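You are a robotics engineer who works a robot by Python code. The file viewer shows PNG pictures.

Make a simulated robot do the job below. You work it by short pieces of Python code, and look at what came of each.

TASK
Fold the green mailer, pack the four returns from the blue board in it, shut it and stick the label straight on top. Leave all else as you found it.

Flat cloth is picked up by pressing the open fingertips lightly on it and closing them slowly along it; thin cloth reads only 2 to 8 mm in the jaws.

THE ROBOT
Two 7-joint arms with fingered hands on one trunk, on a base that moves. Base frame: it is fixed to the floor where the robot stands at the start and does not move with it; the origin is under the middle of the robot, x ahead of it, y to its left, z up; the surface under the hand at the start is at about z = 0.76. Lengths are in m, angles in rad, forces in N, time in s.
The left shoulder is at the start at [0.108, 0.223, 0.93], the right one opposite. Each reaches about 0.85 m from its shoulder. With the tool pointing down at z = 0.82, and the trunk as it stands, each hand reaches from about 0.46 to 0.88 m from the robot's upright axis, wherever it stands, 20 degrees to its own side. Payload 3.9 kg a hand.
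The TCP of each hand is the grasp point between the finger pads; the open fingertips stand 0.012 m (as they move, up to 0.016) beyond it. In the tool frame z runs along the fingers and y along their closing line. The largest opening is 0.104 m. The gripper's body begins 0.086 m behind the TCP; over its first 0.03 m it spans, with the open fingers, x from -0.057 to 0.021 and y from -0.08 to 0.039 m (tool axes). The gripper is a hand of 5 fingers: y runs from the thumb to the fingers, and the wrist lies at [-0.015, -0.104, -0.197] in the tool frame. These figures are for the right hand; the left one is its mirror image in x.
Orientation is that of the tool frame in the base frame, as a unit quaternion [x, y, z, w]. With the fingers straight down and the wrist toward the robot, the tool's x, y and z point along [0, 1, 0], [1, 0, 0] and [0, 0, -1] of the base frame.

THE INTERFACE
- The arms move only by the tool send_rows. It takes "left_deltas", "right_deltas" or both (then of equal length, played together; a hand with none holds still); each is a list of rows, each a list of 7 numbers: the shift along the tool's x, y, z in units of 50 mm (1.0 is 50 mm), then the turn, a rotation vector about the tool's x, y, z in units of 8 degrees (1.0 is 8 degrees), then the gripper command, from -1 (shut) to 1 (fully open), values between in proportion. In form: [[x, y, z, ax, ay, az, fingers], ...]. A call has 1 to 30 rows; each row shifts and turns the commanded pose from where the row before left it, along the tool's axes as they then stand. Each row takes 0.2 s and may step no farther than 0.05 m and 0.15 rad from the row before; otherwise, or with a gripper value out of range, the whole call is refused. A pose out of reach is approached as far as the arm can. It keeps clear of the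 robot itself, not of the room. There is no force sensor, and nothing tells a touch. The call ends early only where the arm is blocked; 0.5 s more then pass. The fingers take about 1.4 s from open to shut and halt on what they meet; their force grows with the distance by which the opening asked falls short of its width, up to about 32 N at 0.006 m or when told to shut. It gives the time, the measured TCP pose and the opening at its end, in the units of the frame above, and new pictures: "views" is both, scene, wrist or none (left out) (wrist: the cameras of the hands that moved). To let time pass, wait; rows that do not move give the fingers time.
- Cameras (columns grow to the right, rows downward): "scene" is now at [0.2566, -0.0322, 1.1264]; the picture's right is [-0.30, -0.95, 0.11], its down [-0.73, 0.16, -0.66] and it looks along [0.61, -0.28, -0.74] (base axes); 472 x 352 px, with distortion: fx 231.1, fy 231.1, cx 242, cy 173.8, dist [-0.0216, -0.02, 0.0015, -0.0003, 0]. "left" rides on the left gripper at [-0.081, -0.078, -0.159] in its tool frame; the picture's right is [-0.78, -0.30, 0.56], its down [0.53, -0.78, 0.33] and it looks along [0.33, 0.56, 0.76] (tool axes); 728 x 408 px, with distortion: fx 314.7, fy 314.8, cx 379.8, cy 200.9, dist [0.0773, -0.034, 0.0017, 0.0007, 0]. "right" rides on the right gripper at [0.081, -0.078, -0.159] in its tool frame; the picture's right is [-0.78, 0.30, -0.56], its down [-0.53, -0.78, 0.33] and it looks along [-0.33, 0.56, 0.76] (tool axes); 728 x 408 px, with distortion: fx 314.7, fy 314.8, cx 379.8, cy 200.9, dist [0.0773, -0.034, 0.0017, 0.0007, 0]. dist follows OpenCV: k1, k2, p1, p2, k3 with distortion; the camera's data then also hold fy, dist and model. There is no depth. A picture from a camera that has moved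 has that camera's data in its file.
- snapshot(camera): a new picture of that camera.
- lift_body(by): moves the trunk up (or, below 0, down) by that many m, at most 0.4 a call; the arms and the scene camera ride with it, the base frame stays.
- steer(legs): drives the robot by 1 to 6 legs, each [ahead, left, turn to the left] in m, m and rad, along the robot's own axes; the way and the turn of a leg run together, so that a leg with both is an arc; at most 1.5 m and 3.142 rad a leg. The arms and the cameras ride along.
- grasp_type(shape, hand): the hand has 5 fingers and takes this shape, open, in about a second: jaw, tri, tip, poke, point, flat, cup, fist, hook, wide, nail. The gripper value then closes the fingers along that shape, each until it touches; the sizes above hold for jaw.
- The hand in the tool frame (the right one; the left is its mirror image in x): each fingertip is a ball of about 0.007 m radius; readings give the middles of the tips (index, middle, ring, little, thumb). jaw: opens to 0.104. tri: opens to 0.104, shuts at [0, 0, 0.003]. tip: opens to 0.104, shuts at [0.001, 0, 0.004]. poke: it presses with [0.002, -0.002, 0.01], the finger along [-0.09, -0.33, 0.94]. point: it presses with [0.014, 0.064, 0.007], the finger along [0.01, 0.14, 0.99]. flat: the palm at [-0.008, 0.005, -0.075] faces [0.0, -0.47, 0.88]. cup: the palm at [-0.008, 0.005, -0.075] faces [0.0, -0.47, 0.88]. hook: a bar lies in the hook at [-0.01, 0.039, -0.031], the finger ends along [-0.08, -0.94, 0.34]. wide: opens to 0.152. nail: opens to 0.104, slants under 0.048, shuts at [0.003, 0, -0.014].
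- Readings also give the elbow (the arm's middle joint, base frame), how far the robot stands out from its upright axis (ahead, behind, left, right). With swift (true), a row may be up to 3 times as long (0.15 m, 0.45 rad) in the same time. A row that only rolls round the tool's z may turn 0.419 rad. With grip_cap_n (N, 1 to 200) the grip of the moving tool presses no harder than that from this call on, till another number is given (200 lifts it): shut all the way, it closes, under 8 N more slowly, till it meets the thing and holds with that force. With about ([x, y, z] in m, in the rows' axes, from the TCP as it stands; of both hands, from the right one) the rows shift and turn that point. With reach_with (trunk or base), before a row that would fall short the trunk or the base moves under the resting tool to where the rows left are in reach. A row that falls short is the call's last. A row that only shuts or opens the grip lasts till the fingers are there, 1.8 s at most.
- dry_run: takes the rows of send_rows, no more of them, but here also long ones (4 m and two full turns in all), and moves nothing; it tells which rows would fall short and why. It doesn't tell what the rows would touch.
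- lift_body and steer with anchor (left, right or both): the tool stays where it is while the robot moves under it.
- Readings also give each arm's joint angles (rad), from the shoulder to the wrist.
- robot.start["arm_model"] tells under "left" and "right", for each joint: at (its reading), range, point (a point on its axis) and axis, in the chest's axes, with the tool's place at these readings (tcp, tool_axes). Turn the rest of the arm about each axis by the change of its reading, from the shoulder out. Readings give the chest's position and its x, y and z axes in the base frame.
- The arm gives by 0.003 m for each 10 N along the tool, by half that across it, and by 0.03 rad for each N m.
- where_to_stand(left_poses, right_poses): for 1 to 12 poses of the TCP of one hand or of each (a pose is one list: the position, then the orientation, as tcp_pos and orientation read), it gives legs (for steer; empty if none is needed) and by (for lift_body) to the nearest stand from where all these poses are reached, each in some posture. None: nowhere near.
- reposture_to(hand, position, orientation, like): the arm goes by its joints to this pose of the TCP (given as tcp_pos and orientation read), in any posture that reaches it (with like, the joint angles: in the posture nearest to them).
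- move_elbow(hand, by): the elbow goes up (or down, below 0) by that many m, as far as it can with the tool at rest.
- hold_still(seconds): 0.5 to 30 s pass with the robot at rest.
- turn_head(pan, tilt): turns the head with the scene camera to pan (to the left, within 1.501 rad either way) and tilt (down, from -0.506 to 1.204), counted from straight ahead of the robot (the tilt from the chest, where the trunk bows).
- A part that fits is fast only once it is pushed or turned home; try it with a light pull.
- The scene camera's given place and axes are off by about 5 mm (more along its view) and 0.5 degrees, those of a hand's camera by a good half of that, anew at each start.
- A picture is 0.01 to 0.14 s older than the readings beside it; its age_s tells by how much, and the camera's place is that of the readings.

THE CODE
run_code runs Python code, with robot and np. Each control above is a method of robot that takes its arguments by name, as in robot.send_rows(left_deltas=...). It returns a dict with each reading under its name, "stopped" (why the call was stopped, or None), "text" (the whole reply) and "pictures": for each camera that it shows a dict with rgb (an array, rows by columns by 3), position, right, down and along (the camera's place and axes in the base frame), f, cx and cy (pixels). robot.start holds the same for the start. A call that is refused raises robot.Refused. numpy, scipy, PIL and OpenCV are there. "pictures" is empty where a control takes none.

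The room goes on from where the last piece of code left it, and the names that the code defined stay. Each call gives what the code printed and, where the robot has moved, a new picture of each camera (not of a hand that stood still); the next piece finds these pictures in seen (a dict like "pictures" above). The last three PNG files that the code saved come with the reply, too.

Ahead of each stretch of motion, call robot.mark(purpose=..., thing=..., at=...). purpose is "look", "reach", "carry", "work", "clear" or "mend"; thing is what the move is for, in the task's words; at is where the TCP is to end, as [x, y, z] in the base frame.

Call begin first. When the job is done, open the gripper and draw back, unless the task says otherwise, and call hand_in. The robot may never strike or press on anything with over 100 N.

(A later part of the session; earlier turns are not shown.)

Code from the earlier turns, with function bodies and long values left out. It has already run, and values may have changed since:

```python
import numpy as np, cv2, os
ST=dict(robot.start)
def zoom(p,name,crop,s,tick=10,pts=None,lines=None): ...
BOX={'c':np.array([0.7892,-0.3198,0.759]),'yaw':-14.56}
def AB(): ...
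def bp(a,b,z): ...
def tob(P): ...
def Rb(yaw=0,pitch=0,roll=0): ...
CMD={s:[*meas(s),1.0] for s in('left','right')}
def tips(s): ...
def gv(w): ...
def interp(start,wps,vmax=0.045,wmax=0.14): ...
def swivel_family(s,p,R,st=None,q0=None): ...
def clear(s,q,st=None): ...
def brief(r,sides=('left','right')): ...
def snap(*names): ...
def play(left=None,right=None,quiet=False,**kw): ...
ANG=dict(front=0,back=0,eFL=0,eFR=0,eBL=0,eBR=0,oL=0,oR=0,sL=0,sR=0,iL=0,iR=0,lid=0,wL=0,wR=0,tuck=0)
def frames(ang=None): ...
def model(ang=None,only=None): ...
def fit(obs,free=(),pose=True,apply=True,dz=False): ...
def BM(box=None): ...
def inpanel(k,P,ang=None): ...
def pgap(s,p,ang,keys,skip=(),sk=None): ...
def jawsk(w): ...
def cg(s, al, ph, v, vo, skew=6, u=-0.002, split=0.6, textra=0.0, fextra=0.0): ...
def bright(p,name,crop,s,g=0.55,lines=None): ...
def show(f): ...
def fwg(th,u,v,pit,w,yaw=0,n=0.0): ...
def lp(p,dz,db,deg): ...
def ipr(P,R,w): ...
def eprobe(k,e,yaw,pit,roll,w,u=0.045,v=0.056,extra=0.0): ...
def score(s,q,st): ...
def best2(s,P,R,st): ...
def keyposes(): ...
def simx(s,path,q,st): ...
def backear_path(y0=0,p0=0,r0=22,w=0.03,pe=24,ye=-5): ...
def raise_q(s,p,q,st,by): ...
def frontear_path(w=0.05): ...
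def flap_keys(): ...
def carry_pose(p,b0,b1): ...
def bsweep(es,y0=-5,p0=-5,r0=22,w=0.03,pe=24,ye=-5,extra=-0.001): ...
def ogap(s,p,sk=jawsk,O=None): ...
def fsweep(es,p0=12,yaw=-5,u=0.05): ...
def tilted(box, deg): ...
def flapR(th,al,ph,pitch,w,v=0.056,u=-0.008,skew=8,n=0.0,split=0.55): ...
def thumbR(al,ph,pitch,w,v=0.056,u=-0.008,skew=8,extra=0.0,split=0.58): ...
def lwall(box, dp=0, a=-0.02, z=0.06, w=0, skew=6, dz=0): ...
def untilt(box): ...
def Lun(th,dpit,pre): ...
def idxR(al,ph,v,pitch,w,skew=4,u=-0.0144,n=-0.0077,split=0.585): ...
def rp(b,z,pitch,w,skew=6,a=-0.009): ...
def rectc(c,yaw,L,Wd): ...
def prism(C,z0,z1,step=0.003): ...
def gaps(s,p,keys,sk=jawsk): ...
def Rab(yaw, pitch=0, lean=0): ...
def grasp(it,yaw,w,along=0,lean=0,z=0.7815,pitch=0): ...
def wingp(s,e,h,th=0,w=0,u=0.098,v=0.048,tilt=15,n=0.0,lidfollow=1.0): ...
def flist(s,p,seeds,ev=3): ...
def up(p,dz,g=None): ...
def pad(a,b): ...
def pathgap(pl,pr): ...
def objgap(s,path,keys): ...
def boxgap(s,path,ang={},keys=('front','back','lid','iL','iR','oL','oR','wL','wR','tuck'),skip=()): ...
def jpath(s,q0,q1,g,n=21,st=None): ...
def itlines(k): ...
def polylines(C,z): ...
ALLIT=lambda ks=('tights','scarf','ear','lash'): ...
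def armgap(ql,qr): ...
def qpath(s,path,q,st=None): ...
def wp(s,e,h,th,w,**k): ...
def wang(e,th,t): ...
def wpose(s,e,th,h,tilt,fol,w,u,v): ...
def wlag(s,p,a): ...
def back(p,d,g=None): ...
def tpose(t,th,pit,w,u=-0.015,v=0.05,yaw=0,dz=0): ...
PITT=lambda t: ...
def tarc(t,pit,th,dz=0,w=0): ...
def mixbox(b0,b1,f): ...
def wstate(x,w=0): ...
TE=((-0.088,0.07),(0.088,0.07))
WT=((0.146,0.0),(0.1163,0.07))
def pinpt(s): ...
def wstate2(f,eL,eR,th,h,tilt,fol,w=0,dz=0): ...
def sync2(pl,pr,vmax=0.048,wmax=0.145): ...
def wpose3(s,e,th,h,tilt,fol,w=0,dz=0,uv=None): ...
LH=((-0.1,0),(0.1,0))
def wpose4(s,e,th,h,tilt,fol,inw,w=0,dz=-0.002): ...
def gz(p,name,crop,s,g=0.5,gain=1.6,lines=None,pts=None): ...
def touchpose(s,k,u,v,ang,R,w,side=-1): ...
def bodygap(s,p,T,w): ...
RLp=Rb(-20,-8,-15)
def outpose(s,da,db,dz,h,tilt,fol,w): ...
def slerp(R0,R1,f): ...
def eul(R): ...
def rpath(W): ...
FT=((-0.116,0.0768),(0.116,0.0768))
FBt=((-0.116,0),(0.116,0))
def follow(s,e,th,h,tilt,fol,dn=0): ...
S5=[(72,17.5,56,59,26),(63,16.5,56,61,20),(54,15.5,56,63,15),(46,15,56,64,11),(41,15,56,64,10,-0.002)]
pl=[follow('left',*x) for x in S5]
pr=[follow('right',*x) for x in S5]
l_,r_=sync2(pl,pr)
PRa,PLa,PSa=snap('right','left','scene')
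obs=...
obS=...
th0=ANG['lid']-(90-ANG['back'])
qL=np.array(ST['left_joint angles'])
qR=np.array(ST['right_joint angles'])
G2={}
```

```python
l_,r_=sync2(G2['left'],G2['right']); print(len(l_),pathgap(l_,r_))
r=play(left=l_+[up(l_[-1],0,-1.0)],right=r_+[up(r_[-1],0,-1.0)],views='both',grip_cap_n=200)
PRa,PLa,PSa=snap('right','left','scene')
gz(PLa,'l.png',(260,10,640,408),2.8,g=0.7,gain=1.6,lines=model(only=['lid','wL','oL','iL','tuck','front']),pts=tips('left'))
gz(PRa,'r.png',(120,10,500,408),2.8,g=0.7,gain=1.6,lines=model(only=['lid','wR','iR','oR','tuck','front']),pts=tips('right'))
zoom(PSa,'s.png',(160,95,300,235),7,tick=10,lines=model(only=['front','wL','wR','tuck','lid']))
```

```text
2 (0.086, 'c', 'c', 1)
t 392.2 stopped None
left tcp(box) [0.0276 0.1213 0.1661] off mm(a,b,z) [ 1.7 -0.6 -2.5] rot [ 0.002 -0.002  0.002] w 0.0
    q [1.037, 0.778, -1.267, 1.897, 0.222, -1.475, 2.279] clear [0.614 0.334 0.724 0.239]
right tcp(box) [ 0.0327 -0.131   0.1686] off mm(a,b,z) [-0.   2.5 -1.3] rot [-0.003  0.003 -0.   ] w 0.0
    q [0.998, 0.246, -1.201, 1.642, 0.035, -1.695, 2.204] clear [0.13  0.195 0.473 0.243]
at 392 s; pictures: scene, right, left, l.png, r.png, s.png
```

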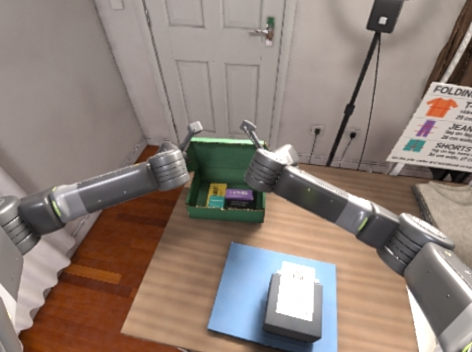

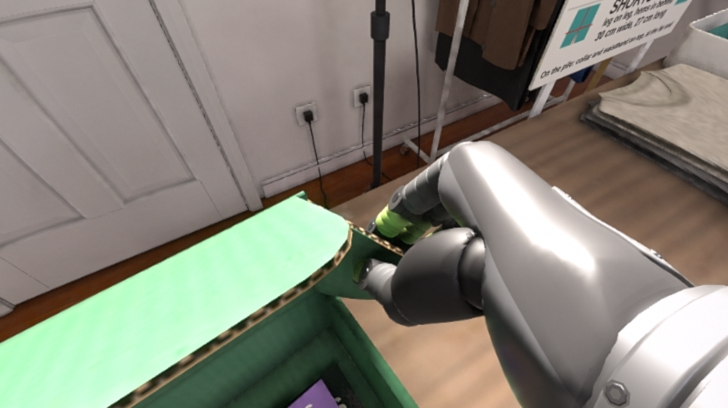

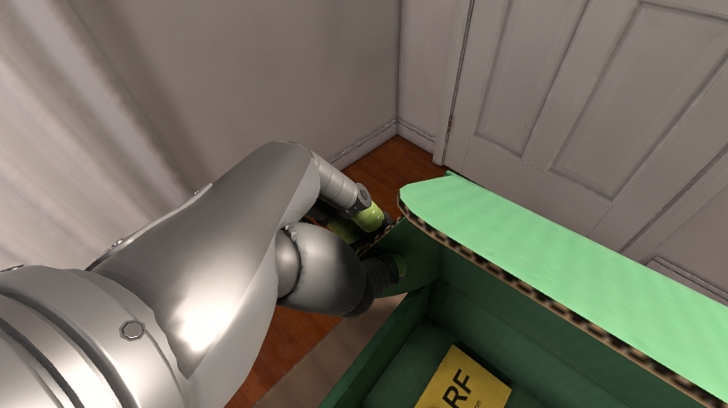

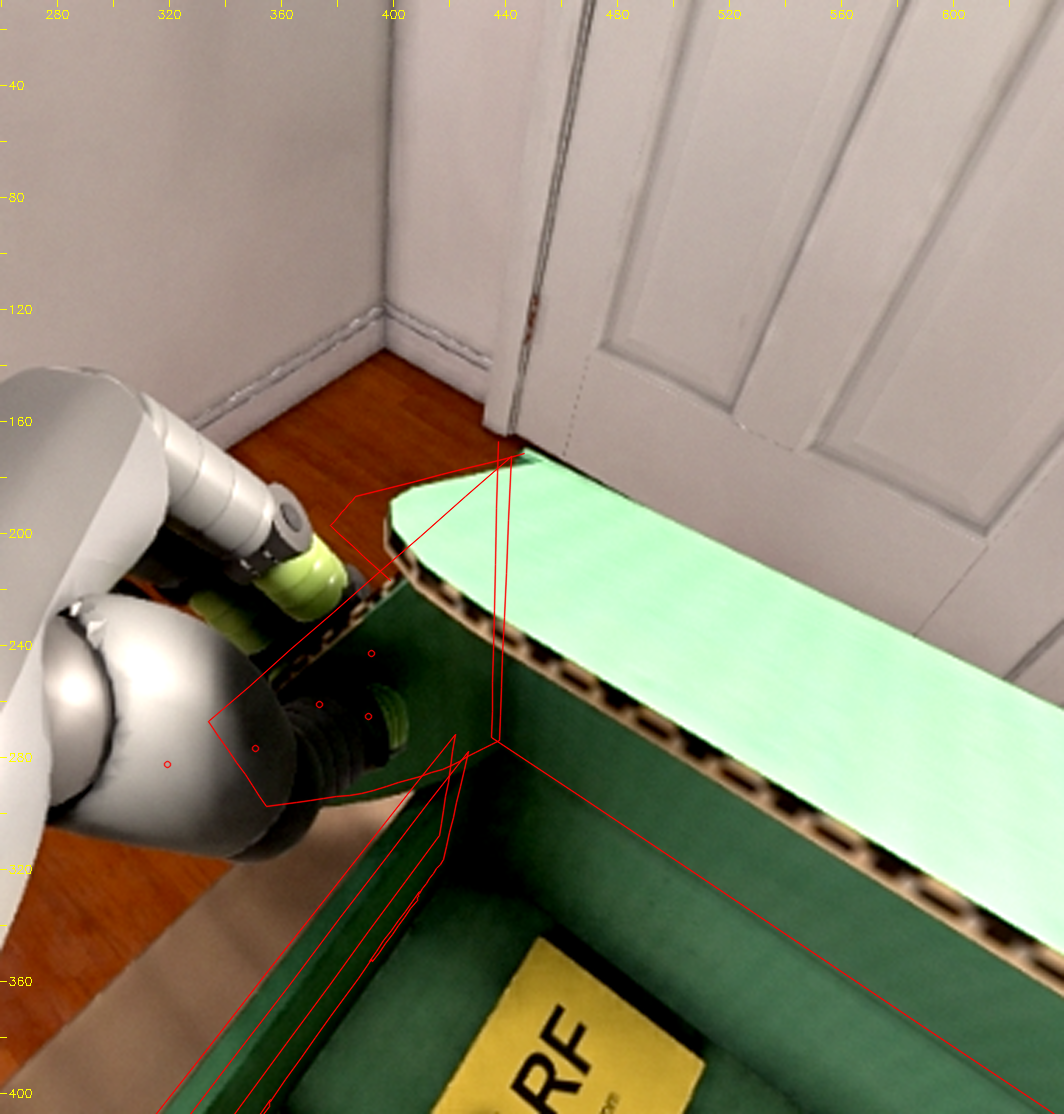

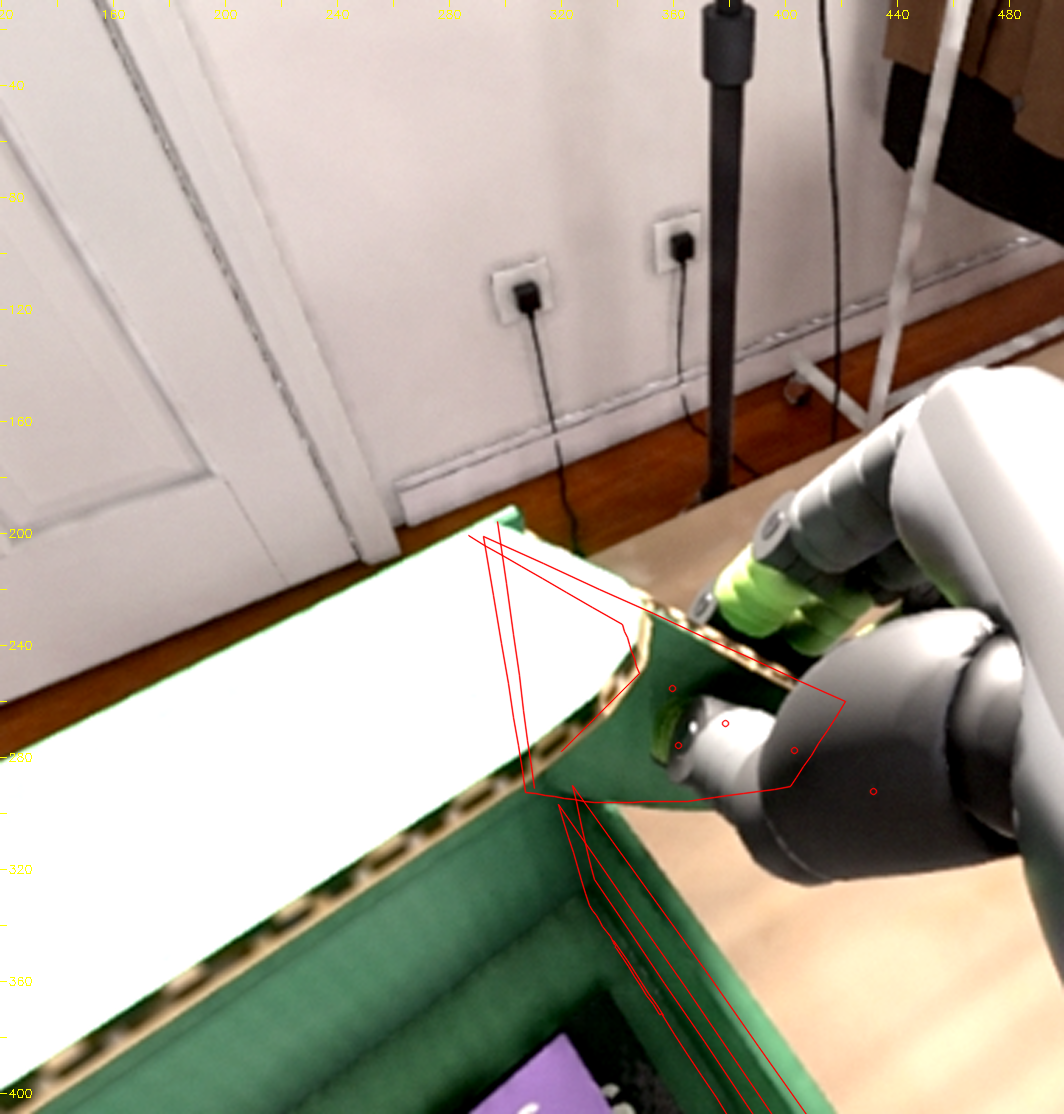

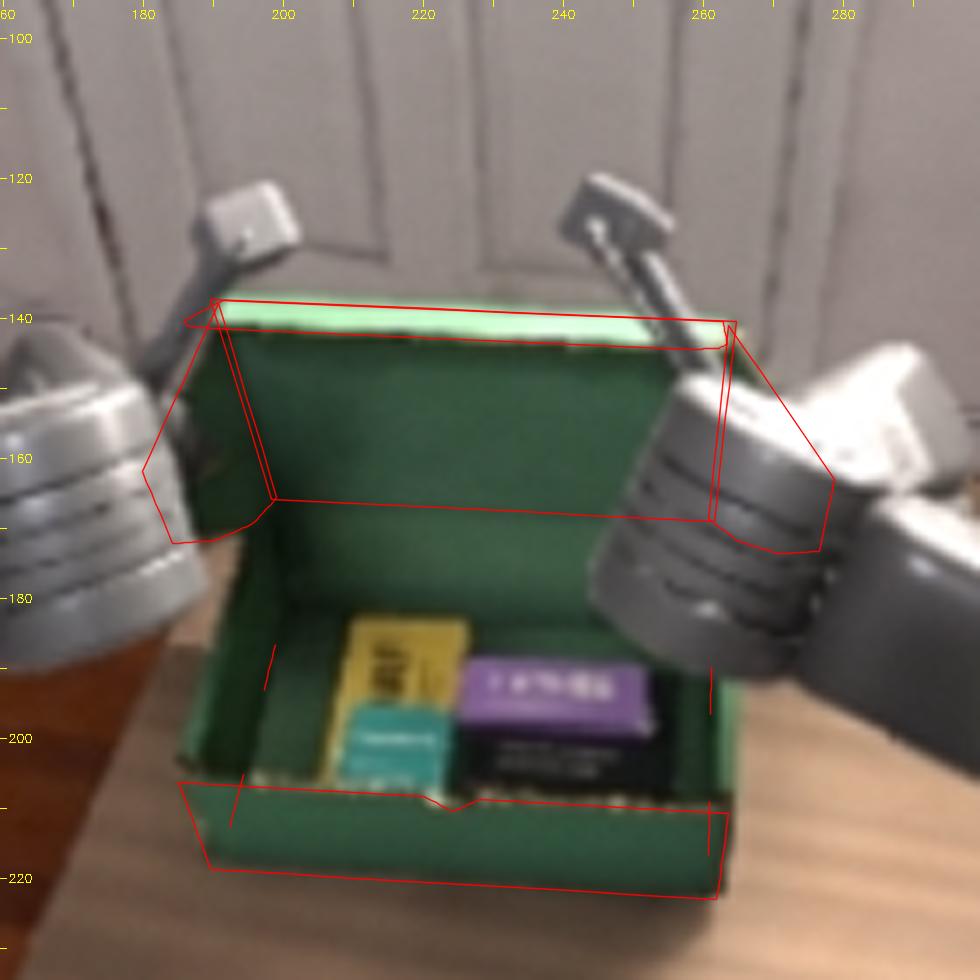

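```python
obs=[(PLa,'lid',0.1083,0.1485,447.2,170.4),(PLa,'wL',*WT,377.5,236.5,'l'),(PLa,'wL',*WT,397.2,220.4,'l'),(PLa,'tuck',*TE,470.4,257.9,'l'),(PLa,'lid',*LH,581,378.3,'l'),
(PRa,'lid',-0.1083,0.1485,303.6,191.1),(PRa,'wR',*WT,362.5,230,'l'),(PRa,'wR',*WT,396.5,250,'l'),(PRa,'tuck',*TE,291,293.6,'l')]
obS=[(PSa,'front',0.116,0.0768,185.9,204.6),(PSa,'front',-0.116,0.0768,263.6,209.6),(PSa,'front',-0.116,0,262.7,222.3),(PSa,'front',0.116,0,189.9,217.4)]
fit(obs+obS*2,free=('lid','tuck','wL','wR'))
A,B=AB(); th0=ANG['lid']-(90-ANG['back']); print('th',th0)
uvL=inpanel('wL',pinpt('left'))[0]; uvR=inpanel('wR',pinpt('right'))[0]; print(uvL,uvR)
UV={'left':tuple(uvL[:2]),'right':tuple(uvR[:2])}
eL0,eR0=ANG['wL'],ANG['wR']
SS=[(0.3,8,61,9,0.002),(0.6,6,60,8,0.0045),(0.85,6,59,8,0.007),(1,7,58,8,0.009),(1,13,58,12,0.009),(1,20,57,16,0.009),(1,27,57,20,0.009)]
pl=[wpose4('left',eL0+(93-eL0)*f,th,56,tl,fo,iw,dz=-0.0015) for f,th,tl,fo,iw in SS]; pr=[wpose4('right',eR0+(93-eR0)*f,th,56,tl,fo,iw,dz=-0.0015) for f,th,tl,fo,iw in SS]
print([np.round(tob(x[0])-tob(CMD['left'][0]),4).tolist() for x in pl[:4]]); print([np.round(tob(x[0])-tob(CMD['right'][0]),4).tolist() for x in pr[:4]])
l_,r_=sync2(pl,pr); print(len(l_),pathgap(l_,r_))
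print(simx('left',l_,np.array(ST['left_joint angles']),None)[1]); print(simx('right',r_,np.array(ST['right_joint angles']),None)[1])
```

```text
box [0.8445 0.0149 0.761 ] yaw -14.17 moved [-2.1 -4.  -0. ] {'lid': np.float64(13.1), 'tuck': np.float64(50.2), 'wL': np.float64(68.7), 'wR': np.float64(54.5)} res [-1.5 -1.4  0.3 -0.3 -0.7 -3.5  0.8 -0.7 -0.6  0.4  0.7  0.2  2.3  1.4  1.9  0.5  1.4  0.8  1.9  0.2  2.3  1.4  1.9  0.5  1.4  0.8  1.9]
th 9.563792898620328
[ 0.0912  0.04   -0.0037] [0.0928 0.0358 0.0015]
[[0.0011, -0.0109, -0.0031], [0.0032, -0.0184, -0.0015], [0.0029, -0.0251, -0.0015], [0.0014, -0.0296, -0.0025]]
[[-0.0003, 0.0095, -0.0019], [0.0005, 0.0188, -0.0007], [-0.0003, 0.0272, -0.0008], [-0.0018, 0.0328, -0.0017]]
7 (0.037, 'c', 'c', 3)
card 0.582 prn 0.266 tab 0.192 err 0.000 |q6| 1.45 jump 0.14 marg 0.45 q [ 0.88  0.76 -1.36  1.96 -0.18 -1.45  2.55]
card 0.131 prn 0.149 tab 0.196 err 0.000 |q6| 1.64 jump 0.11 marg 0.33 q [ 0.88  0.24 -1.35  1.69 -0.28 -1.64  2.45]
at 392 s; pictures: none, as the robot has not moved
```

```python
robot.mark(purpose='work',thing='green mailer wings',at=[float(v) for v in wpose4('right',90,46,56,57,31,0.0)[0]])
r=play(left=l_,right=r_,views='both')
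ANG.update(wang(92,25,49))
print(tob(pinpt('left')),tob(pinpt('right')))
PRa,PLa,PSa=snap('right','left','scene')
gz(PLa,'l.png',(280,120,620,408),3.2,g=0.6,gain=1.7,lines=model(only=['lid','wL','oL','iL']),pts=tips('left'))
gz(PRa,'r.png',(140,120,480,408),3.2,g=0.6,gain=1.7,lines=model(only=['lid','wR','iR','oR']),pts=tips('right'))
zoom(PSa,'s.png',(160,95,300,235),7,tick=10,lines=model(only=['front','wL','wR','tuck','lid']))
```

```text
t 394.1 stopped None
left tcp(box) [0.0063 0.1059 0.145 ] off mm(a,b,z) [3.5 9.5 2.2] rot [ 0.016 -0.015  0.038] w 0.0
    q [0.883, 0.764, -1.354, 1.965, -0.197, -1.484, 2.557] clear [0.583 0.267 0.721 0.195]
right tcp(box) [ 0.0081 -0.104   0.1471] off mm(a,b,z) [ 2.3 -7.4  1. ] rot [-0.011 -0.004 -0.034] w 0.0
    q [0.888, 0.232, -1.353, 1.686, -0.298, -1.676, 2.457] clear [0.132 0.15  0.496 0.198]
[0.0098 0.1041 0.1443] [ 0.0116 -0.1021  0.1464]
at 394 s; pictures: scene, right, left, l.png, r.png, s.png
```

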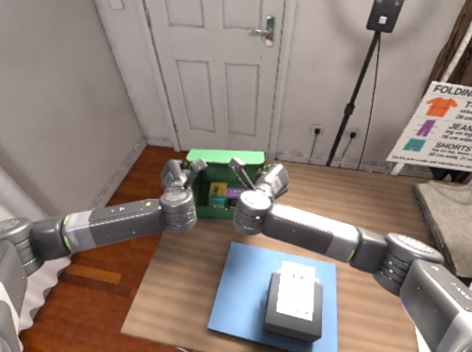

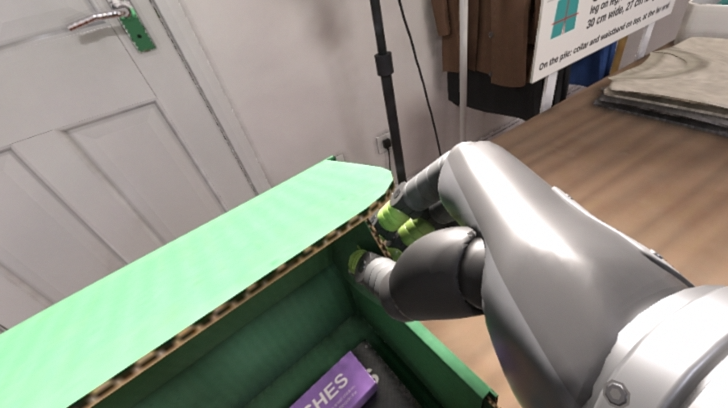

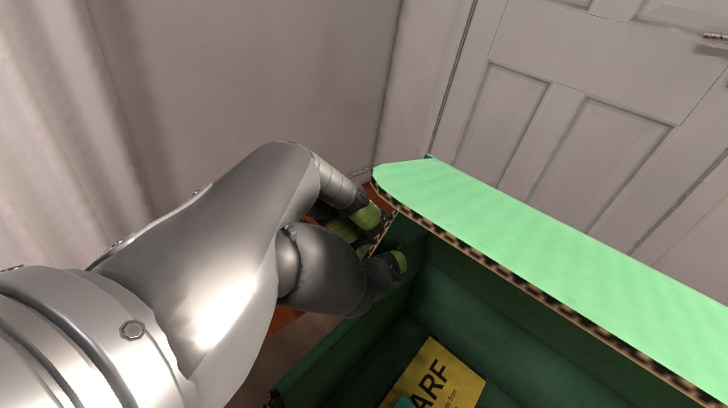

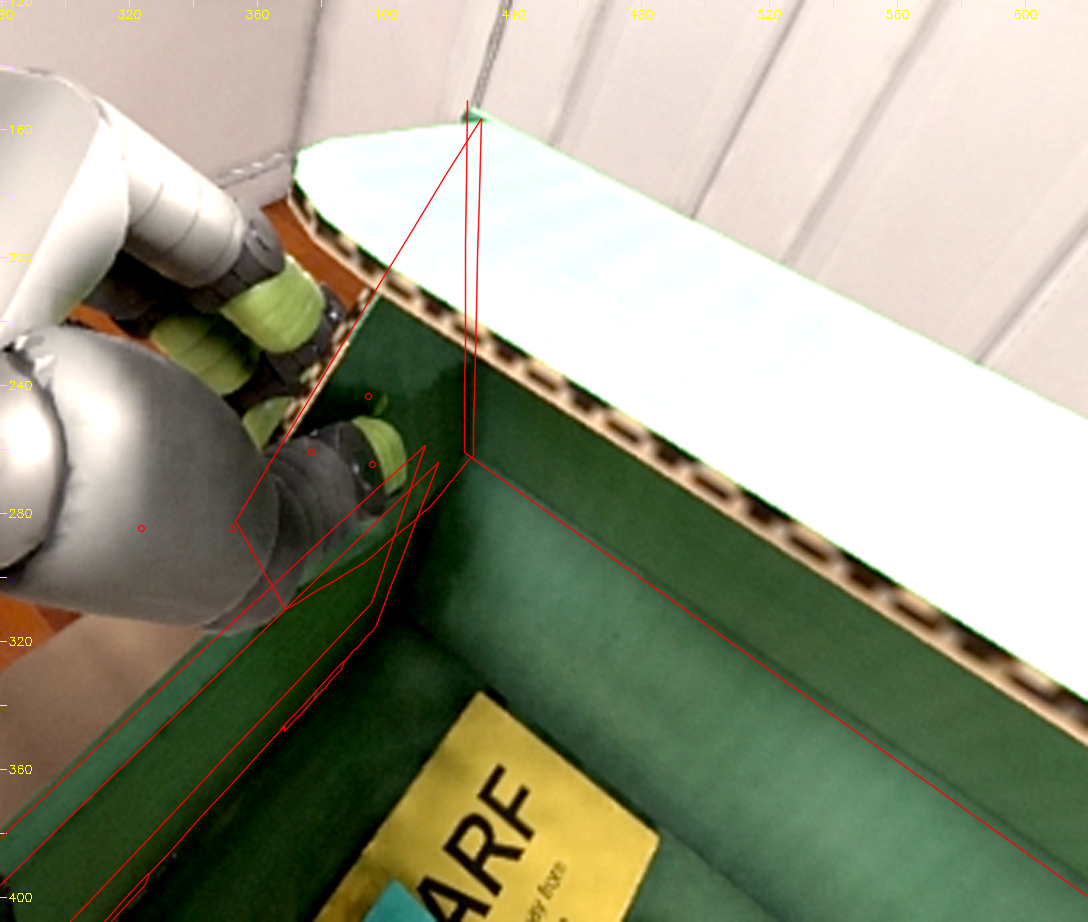

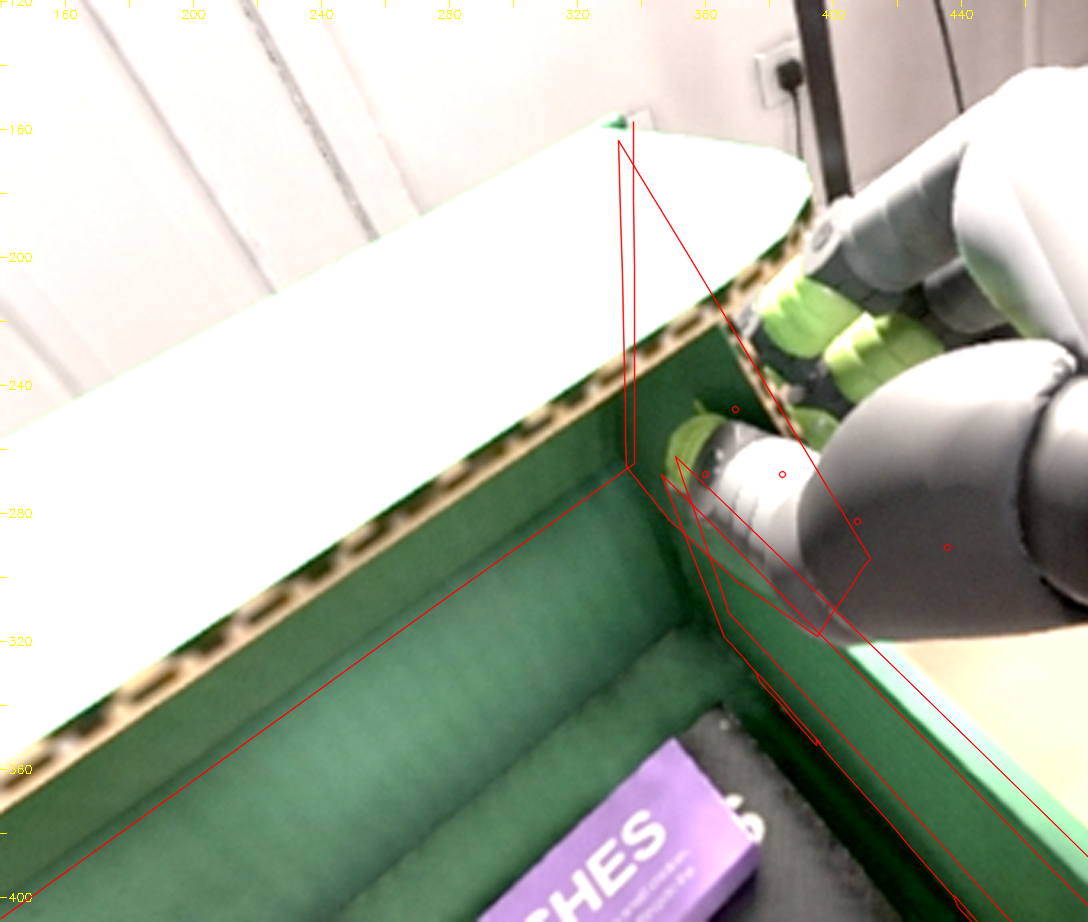

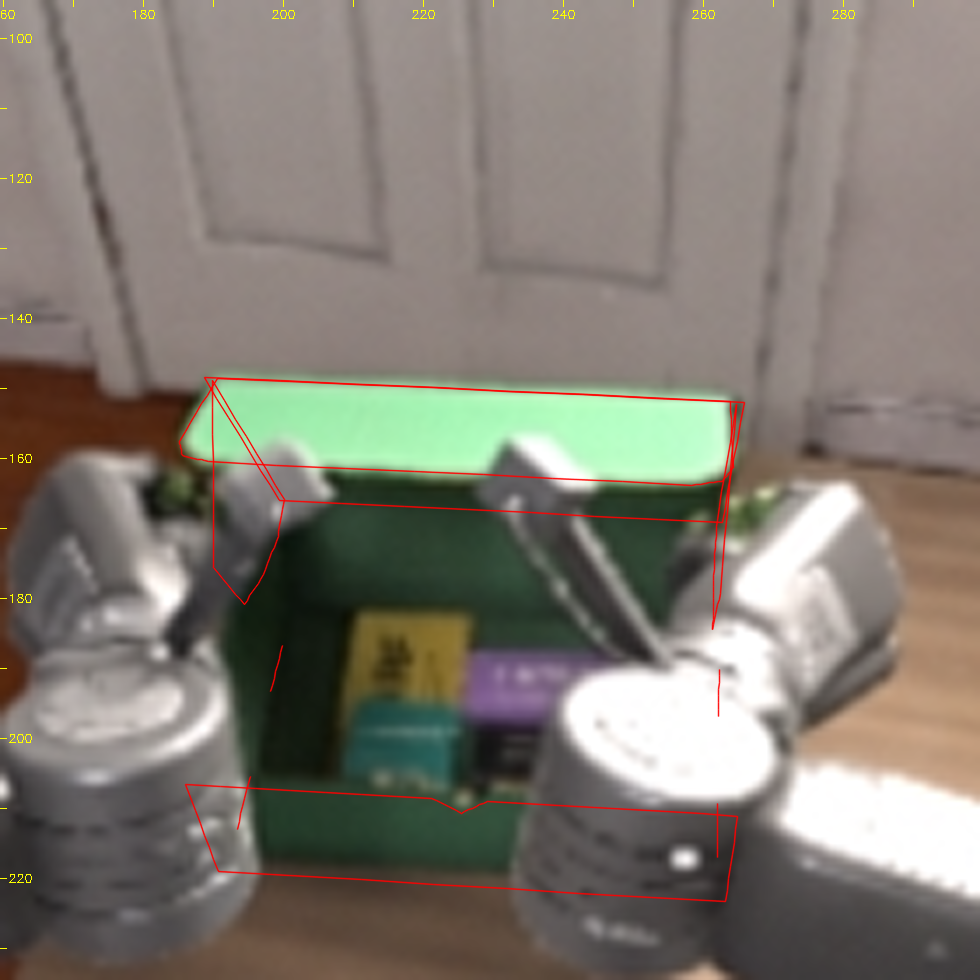

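```python
BOX['c']=BOX['c']+0.004*A
qL=np.array(ST['left_joint angles']); qR=np.array(ST['right_joint angles'])
S4=[(93,33,56,56,25,0.009),(92,39,56,55,30,0.0085),(91,45,56,54,34,0.007)]
pl=[wpose4('left',*x,dz=-0.0015) for x in S4]; pr=[wpose4('right',*x,dz=-0.0015) for x in S4]
ql,t=simx('left',pl,qL,None); print(t); qr,t=simx('right',pr,qR,None); print(t)
for s in('left','right'):
    e=wpose4(s,88,44.5,56,54,34,0.0,w=0.028,dz=0); k=s[0].upper()
    print(s,pgap(s,e,wang(88,44.5,50),['tuck','lid','o'+k,'front','w'+k],sk=jawsk))
eL=wpose4('left',88,44.5,56,54,34,0.0,w=0.028,dz=0); eR=wpose4('right',88,44.5,56,54,34,0.0,w=0,dz=0)
aH=wang(88,44.5,50); LPH=touchpose('left','lid',0.04,0.068,aH,RLp,0.0)[0]; RLp=Rb(-20,-8,-15); LPH=touchpose('left','lid',0.04,0.068,aH,RLp,0.0)[0]
print(np.round(tob(LPH[0]),3),np.round(tob(eL[0]),3))
W=[(-0.04,0.106,0.124,0,0.028),(-0.066,0.112,0.127,0.03,0.028),(-0.078,0.145,0.14,0.15,0.02),(-0.05,0.17,0.18,0.45,0.008),(0.02,0.135,0.20,0.85,0),(0.048,0.07,0.175,1,0)]
pLx=interp(eL,[(bp(*w[:3]),slerp(eL[1],RLp,w[3]),gv(w[4]) if w[4] else -1.0) for w in W]+[up(LPH,0.006)],0.012,0.05)
print(simx('left',pLx,ql,None)[1],pathgap(pLx,[eR])); print([boxgap('left',[x],aH)[0] for x in pLx])
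```

```text
card 0.582 prn 0.229 tab 0.134 err 0.000 |q6| 1.39 jump 0.17 marg 0.13 q [ 0.73  0.75 -1.44  1.84 -0.66 -1.39  2.87]
card 0.121 prn 0.079 tab 0.138 err 0.000 |q6| 1.57 jump 0.13 marg 0.26 q [ 0.79  0.26 -1.5   1.6  -0.65 -1.57  2.75]
left {'tuck': (0.022, 't'), 'lid': (0.021, 'itip'), 'oL': (0.02, 'rtip'), 'front': (0.034, 't'), 'wL': (0.006, 't')}
right {'tuck': (0.018, 't'), 'lid': (0.017, 'itip'), 'oR': (0.023, 'rtip'), 'front': (0.038, 't'), 'wR': (0.006, 't')}
[0.05  0.038 0.136] [-0.013  0.109  0.117]
card 0.587 prn 0.233 tab 0.138 err 0.000 |q6| 0.52 jump 0.12 marg 0.13 q [ 1.57  0.57 -1.84  1.24  1.69 -0.75  0.42] (0.075, 'c', 'c', 0)
[0.006, 0.005, 0.004, 0.006, 0.008, 0.013, 0.02, 0.027, 0.033, 0.041, 0.042, 0.043, 0.044, 0.043, 0.044, 0.045, 0.046, 0.049, 0.051, 0.053, 0.048, 0.044, 0.041, 0.038, 0.035, 0.033, 0.032, 0.03, 0.029, 0.029, 0.03, 0.031, 0.033, 0.028, 0.025, 0.024, 0.024, 0.025, 0.025, 0.026, 0.02, 0.015, 0.01, 0.004]
at 394 s; pictures: none, as the robot has not moved
```

```python
S4=[(93,33,56,57,24,0.009),(92,39,56,56.5,28,0.0085),(91,45.5,56,56,32,0.007)]
pl=[wpose4('left',*x,dz=-0.0015) for x in S4]; pr=[wpose4('right',*x,dz=-0.0015) for x in S4]
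l_,r_=sync2(pl,pr)
r=play(left=l_,right=r_,views='none')
print(tob(pinpt('left')),tob(pinpt('right')))
ok=all(abs(tob(pinpt(s))[2]-0.1185)<0.005 for s in('left','right')) and not r['stopped']; print(ok)
if ok:
    a1=[wpose4(s,88,45.5,56,56,32,0.003,dz=-0.0015) for s in('left','right')]
    a2=[wpose4('left',88,45,56,56,32,0.001,dz=0),wpose4('right',88,45.5,56,56,32,0.0015,dz=-0.002)]
    r=play(left=[a1[0],a2[0]],right=[a1[1],a2[1]],views='none',grip_cap_n=12,quiet=True)
    robot.mark(purpose='clear',thing='green mailer left wing',at=[float(v) for v in a2[0][0]])
    r=play(left=[up(a2[0],0,gv(0.028))],views='both'); brief(r,('right',))
ANG.update(wang(88,44,50))
PRa,PLa,PSa=snap('right','left','scene')
gz(PLa,'l.png',(240,100,620,408),3,g=0.7,gain=1.6,lines=model(only=['lid','wL','oL','iL','tuck','front']),pts=tips('left'))
gz(PRa,'r.png',(140,100,520,408),3,g=0.7,gain=1.6,lines=model(only=['lid','wR','iR','oR','tuck','front']),pts=tips('right'))
zoom(PSa,'s.png',(160,95,300,235),7,tick=10,lines=model(only=['front','wL','wR','tuck','lid']))
```

```text
t 395.2 stopped None
left tcp(box) [-0.0143  0.1071  0.1187] off mm(a,b,z) [-1.   7.3  4.4] rot [ 0.001 -0.019  0.031] w 0.0
    q [0.737, 0.754, -1.419, 1.88, -0.592, -1.435, 2.801] clear [0.584 0.232 0.733 0.144]
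right tcp(box) [-0.0106 -0.1079  0.1193] off mm(a,b,z) [ 1.  -8.   0.9] rot [-0.015 -0.004 -0.036] w 0.0007
    q [0.805, 0.248, -1.489, 1.614, -0.588, -1.627, 2.683] clear [0.124 0.091 0.514 0.146]
[-0.0108  0.1052  0.1188] [-0.007  -0.106   0.1194]
True
t 398.3 stopped None
left tcp(box) [-0.0131  0.1085  0.1162] off mm(a,b,z) [-0.1  0.6 -0.4] rot [-0.001 -0.003 -0.004] w 0.0274
    q [0.738, 0.778, -1.415, 1.89, -0.574, -1.386, 2.8] clear [0.592 0.24  0.736 0.143]
t 398.3 stopped None
right tcp(box) [-0.0116 -0.1077  0.119 ] off mm(a,b,z) [-0.  -0.4  1.1] rot [-0.001 -0.002 -0.013] w 0.0
    q [0.801, 0.265, -1.484, 1.634, -0.583, -1.6, 2.686] clear [0.118 0.09  0.512 0.145]
at 398 s; pictures: scene, right, left, l.png, r.png, s.png
```

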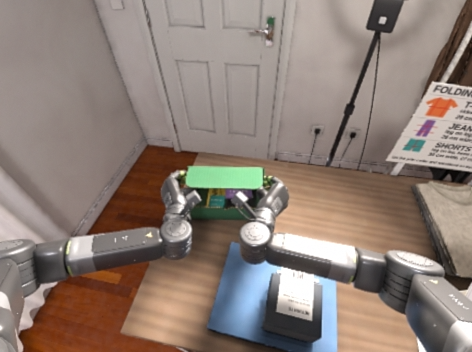

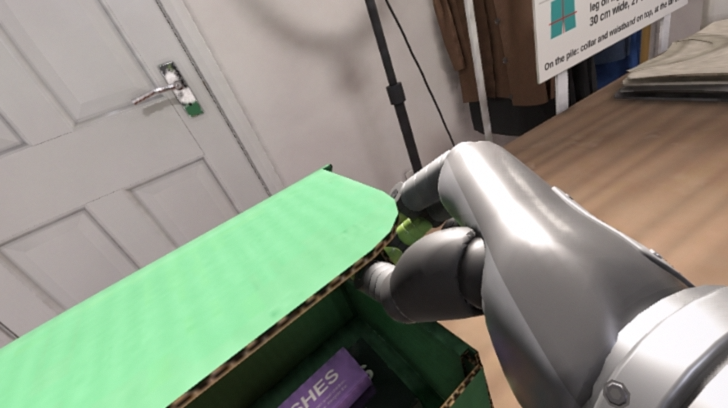

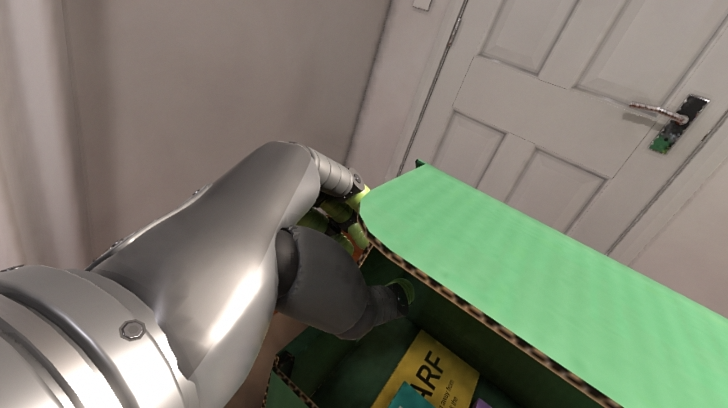

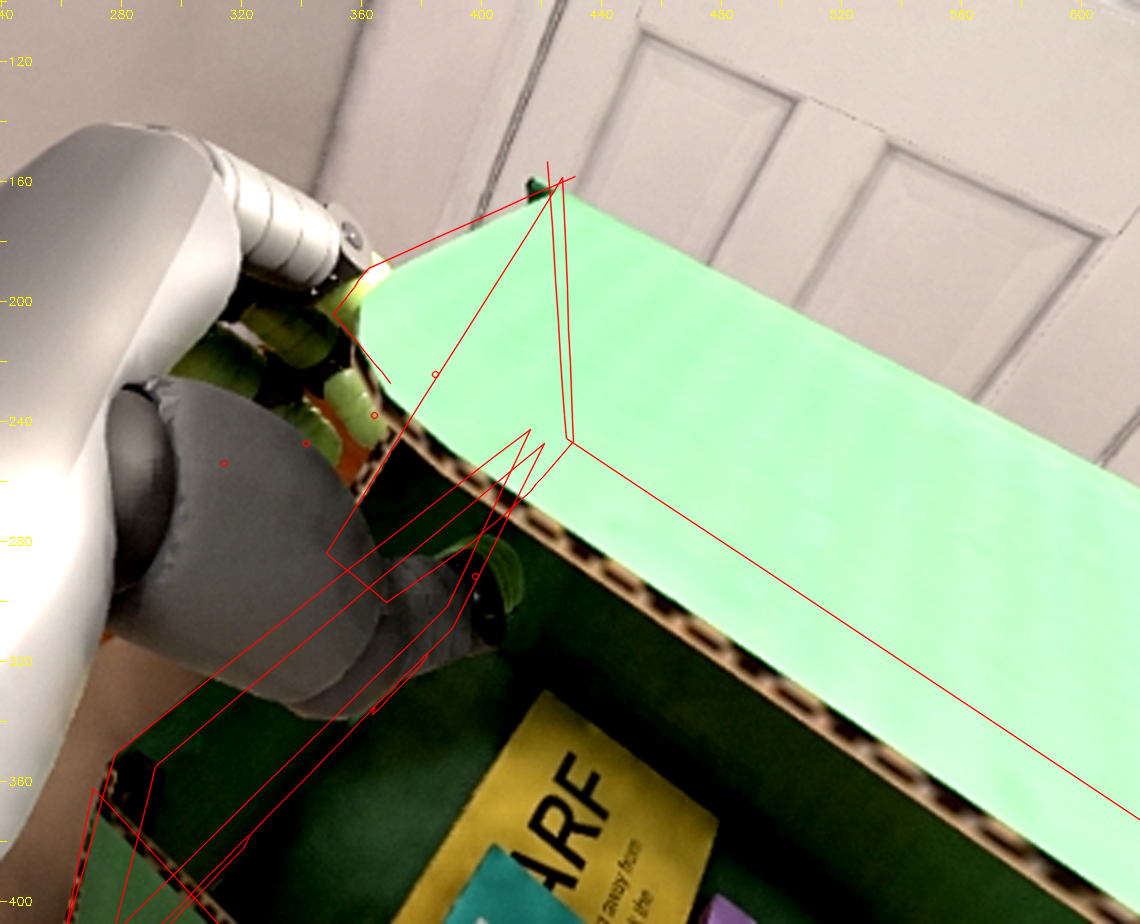

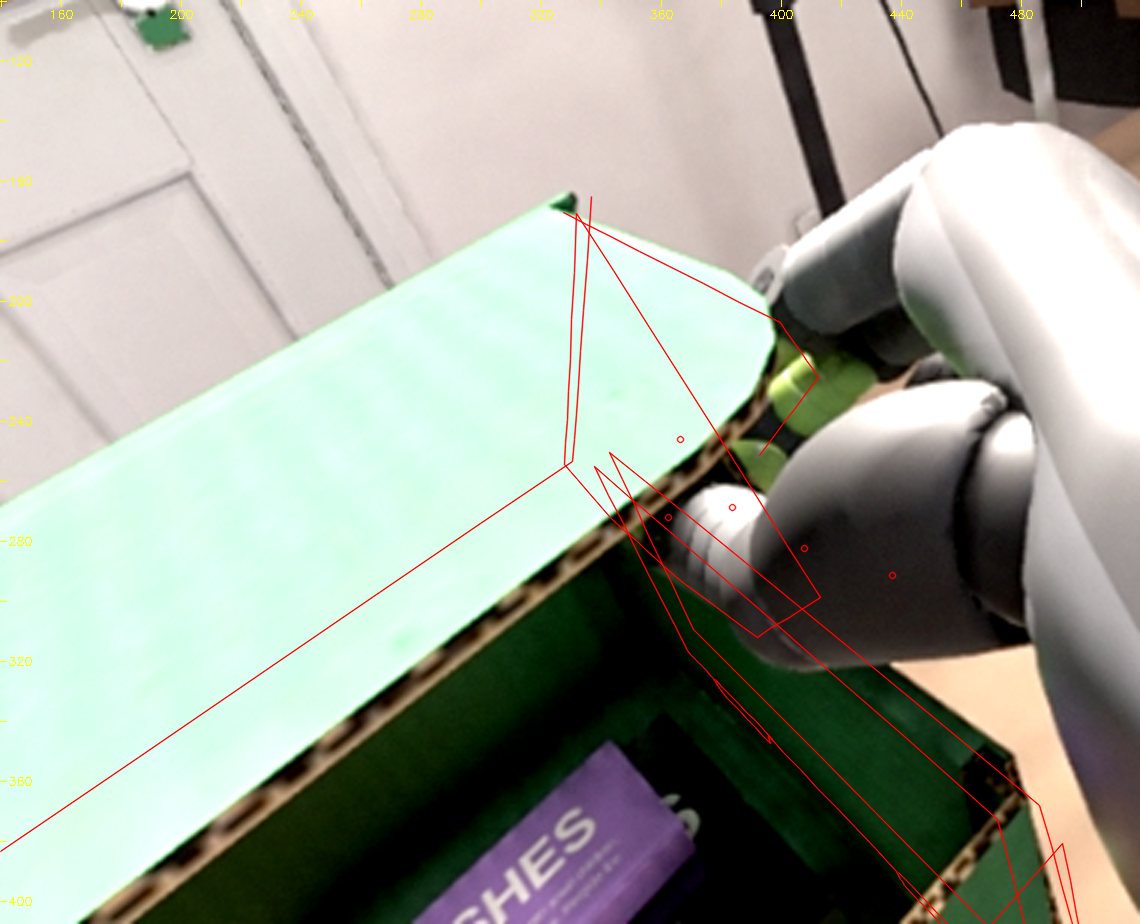

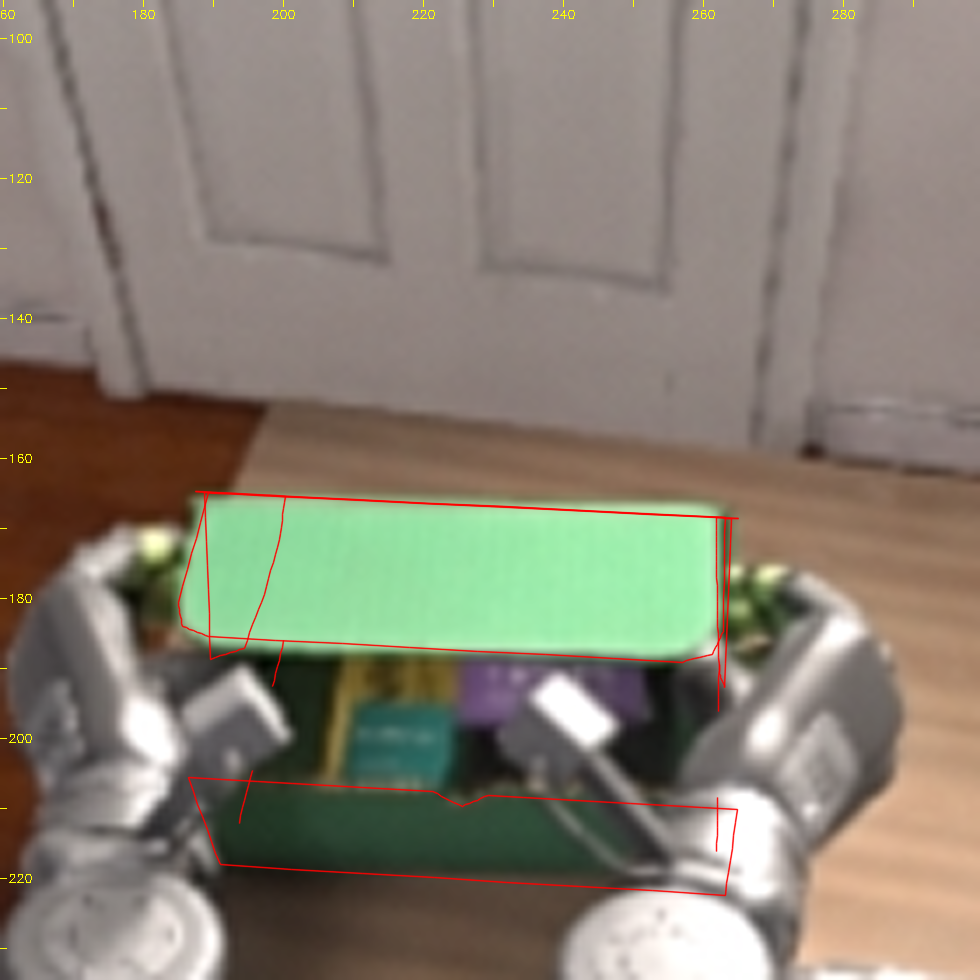

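```python
obs=[(PLa,'lid',0.1083,0.1485,416.3,159.7),(PLa,'tuck',*TE,419.7,273,'l'),(PLa,'tuck',*TE,539.7,355.7,'l'),(PLa,'wL',*WT,363,255.7,'l'),(PLa,'front',0.116,0.0768,275.7,369.7),(PLa,'front',*FT,306.3,399,'l'),
(PRa,'lid',-0.1083,0.1485,331.3,164.3),(PRa,'tuck',*TE,339.7,278.7,'l'),(PRa,'tuck',*TE,239.7,352,'l'),(PRa,'front',-0.116,0.0768,479.7,364.7),(PRa,'front',*FT,449.7,399.7,'l'),(PSa,'front',*FBt,216.7,218.6,'l')]
fit(obs,free=('lid','tuck','wL','front'))
A,B=AB(); th0=ANG['lid']-(90-ANG['back']); print('th',th0)
print(inpanel('wL',tips('left'))); print(inpanel('wR',tips('right')))
cL=tuple(CMD['left']); print(np.round(tob(cL[0]),4))
RLp=Rb(-20,-8,-15); aH=dict(ANG); LPH=touchpose('left','lid',0.04,0.068,aH,RLp,0.0)[0]
W=[(-0.04,0.108,0.123,0,0.028),(-0.066,0.113,0.127,0.03,0.028),(-0.078,0.145,0.14,0.15,0.02),(-0.05,0.17,0.18,0.45,0.008),(0.02,0.135,0.20,0.85,0),(0.05,0.07,0.175,1,0)]
wps=[(bp(*w[:3]),slerp(cL[1],RLp,w[3]),gv(w[4]) if w[4] else -1.0) for w in W]+[up(LPH,0.012)]
pLx=interp(cL,wps,0.012,0.05)
print(simx('left',pLx,np.array(ST['left_joint angles']),None)[1],pathgap(pLx,[tuple(CMD['right'])])); print([boxgap('left',[x],aH)[0] for x in pLx]); print(len(interp(cL,wps)))
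```

```text
box [0.8527 0.0142 0.761 ] yaw -11.43 moved [ 4.1  1.3 -0. ] {'lid': np.float64(48.2), 'tuck': np.float64(50.0), 'wL': np.float64(87.7), 'front': np.float64(86.7)} res [ 2.4 -3.5 -1.6 -3.   3.2 -3.2 -2.   1.4 -1.3  1.   1.1  4.9  0.2 -2.3 -0.6  0.3]
th 44.70570149456701
[[ 0.0885  0.025  -0.0142]
 [ 0.0812  0.0391 -0.0218]
 [ 0.0777  0.0528 -0.0316]
 [ 0.0821  0.0672 -0.0421]
 [ 0.0927  0.054   0.0185]]
[[ 0.0984  0.0357 -0.0064]
 [ 0.0938  0.0526 -0.007 ]
 [ 0.0906  0.0684 -0.0141]
 [ 0.0955  0.084  -0.0229]
 [ 0.099   0.0463  0.006 ]]
[-0.012   0.1073  0.1166]
card 0.586 prn 0.236 tab 0.145 err 0.000 |q6| 0.62 jump 0.11 marg 0.21 q [ 1.51  0.59 -1.71  1.26  1.56 -0.82  0.5 ] (0.067, 'c', 'c', 0)
[0.005, 0.005, 0.005, 0.007, 0.008, 0.012, 0.02, 0.027, 0.034, 0.042, 0.043, 0.044, 0.043, 0.043, 0.044, 0.045, 0.047, 0.049, 0.051, 0.053, 0.048, 0.044, 0.04, 0.037, 0.035, 0.033, 0.032, 0.031, 0.03, 0.03, 0.03, 0.031, 0.034, 0.028, 0.026, 0.025, 0.026, 0.026, 0.027, 0.028, 0.023, 0.018, 0.013, 0.008]
16
at 398 s; pictures: none, as the robot has not moved
```

```python
robot.mark(purpose='reach',thing='green mailer lid',at=[float(v) for v in LPH[0]])
r=play(left=interp(cL,wps),views='both',grip_cap_n=200); brief(r,('right',))
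PRa,PLa,PSa=snap('right','left','scene')
zoom(PLa,'l.png',(240,100,728,408),2.8,tick=20,lines=model(only=['lid','back','tuck','oL','oR']),pts=tips('left'))
zoom(PSa,'s.png',(160,95,300,235),7,tick=10,lines=model(only=['front','wL','wR','tuck','lid']))
```

```text
t 402.0 stopped None
left tcp(box) [0.0513 0.0381 0.148 ] off mm(a,b,z) [ 1.5  0.4 -0.1] rot [0.003 0.001 0.   ] w 0.0002
    q [1.515, 0.597, -1.702, 1.272, 1.562, -0.824, 0.497] clear [0.675 0.395 0.657 0.253]
t 402.0 stopped None
right tcp(box) [-0.0207 -0.1085  0.1183] off mm(a,b,z) [ 0.1 -0.8  0.4] rot [ 0.001 -0.002 -0.009] w 0.0
    q [0.801, 0.267, -1.485, 1.635, -0.585, -1.6, 2.684] clear [0.118 0.09  0.511 0.145]
at 402 s; pictures: scene, left, l.png, s.png
```

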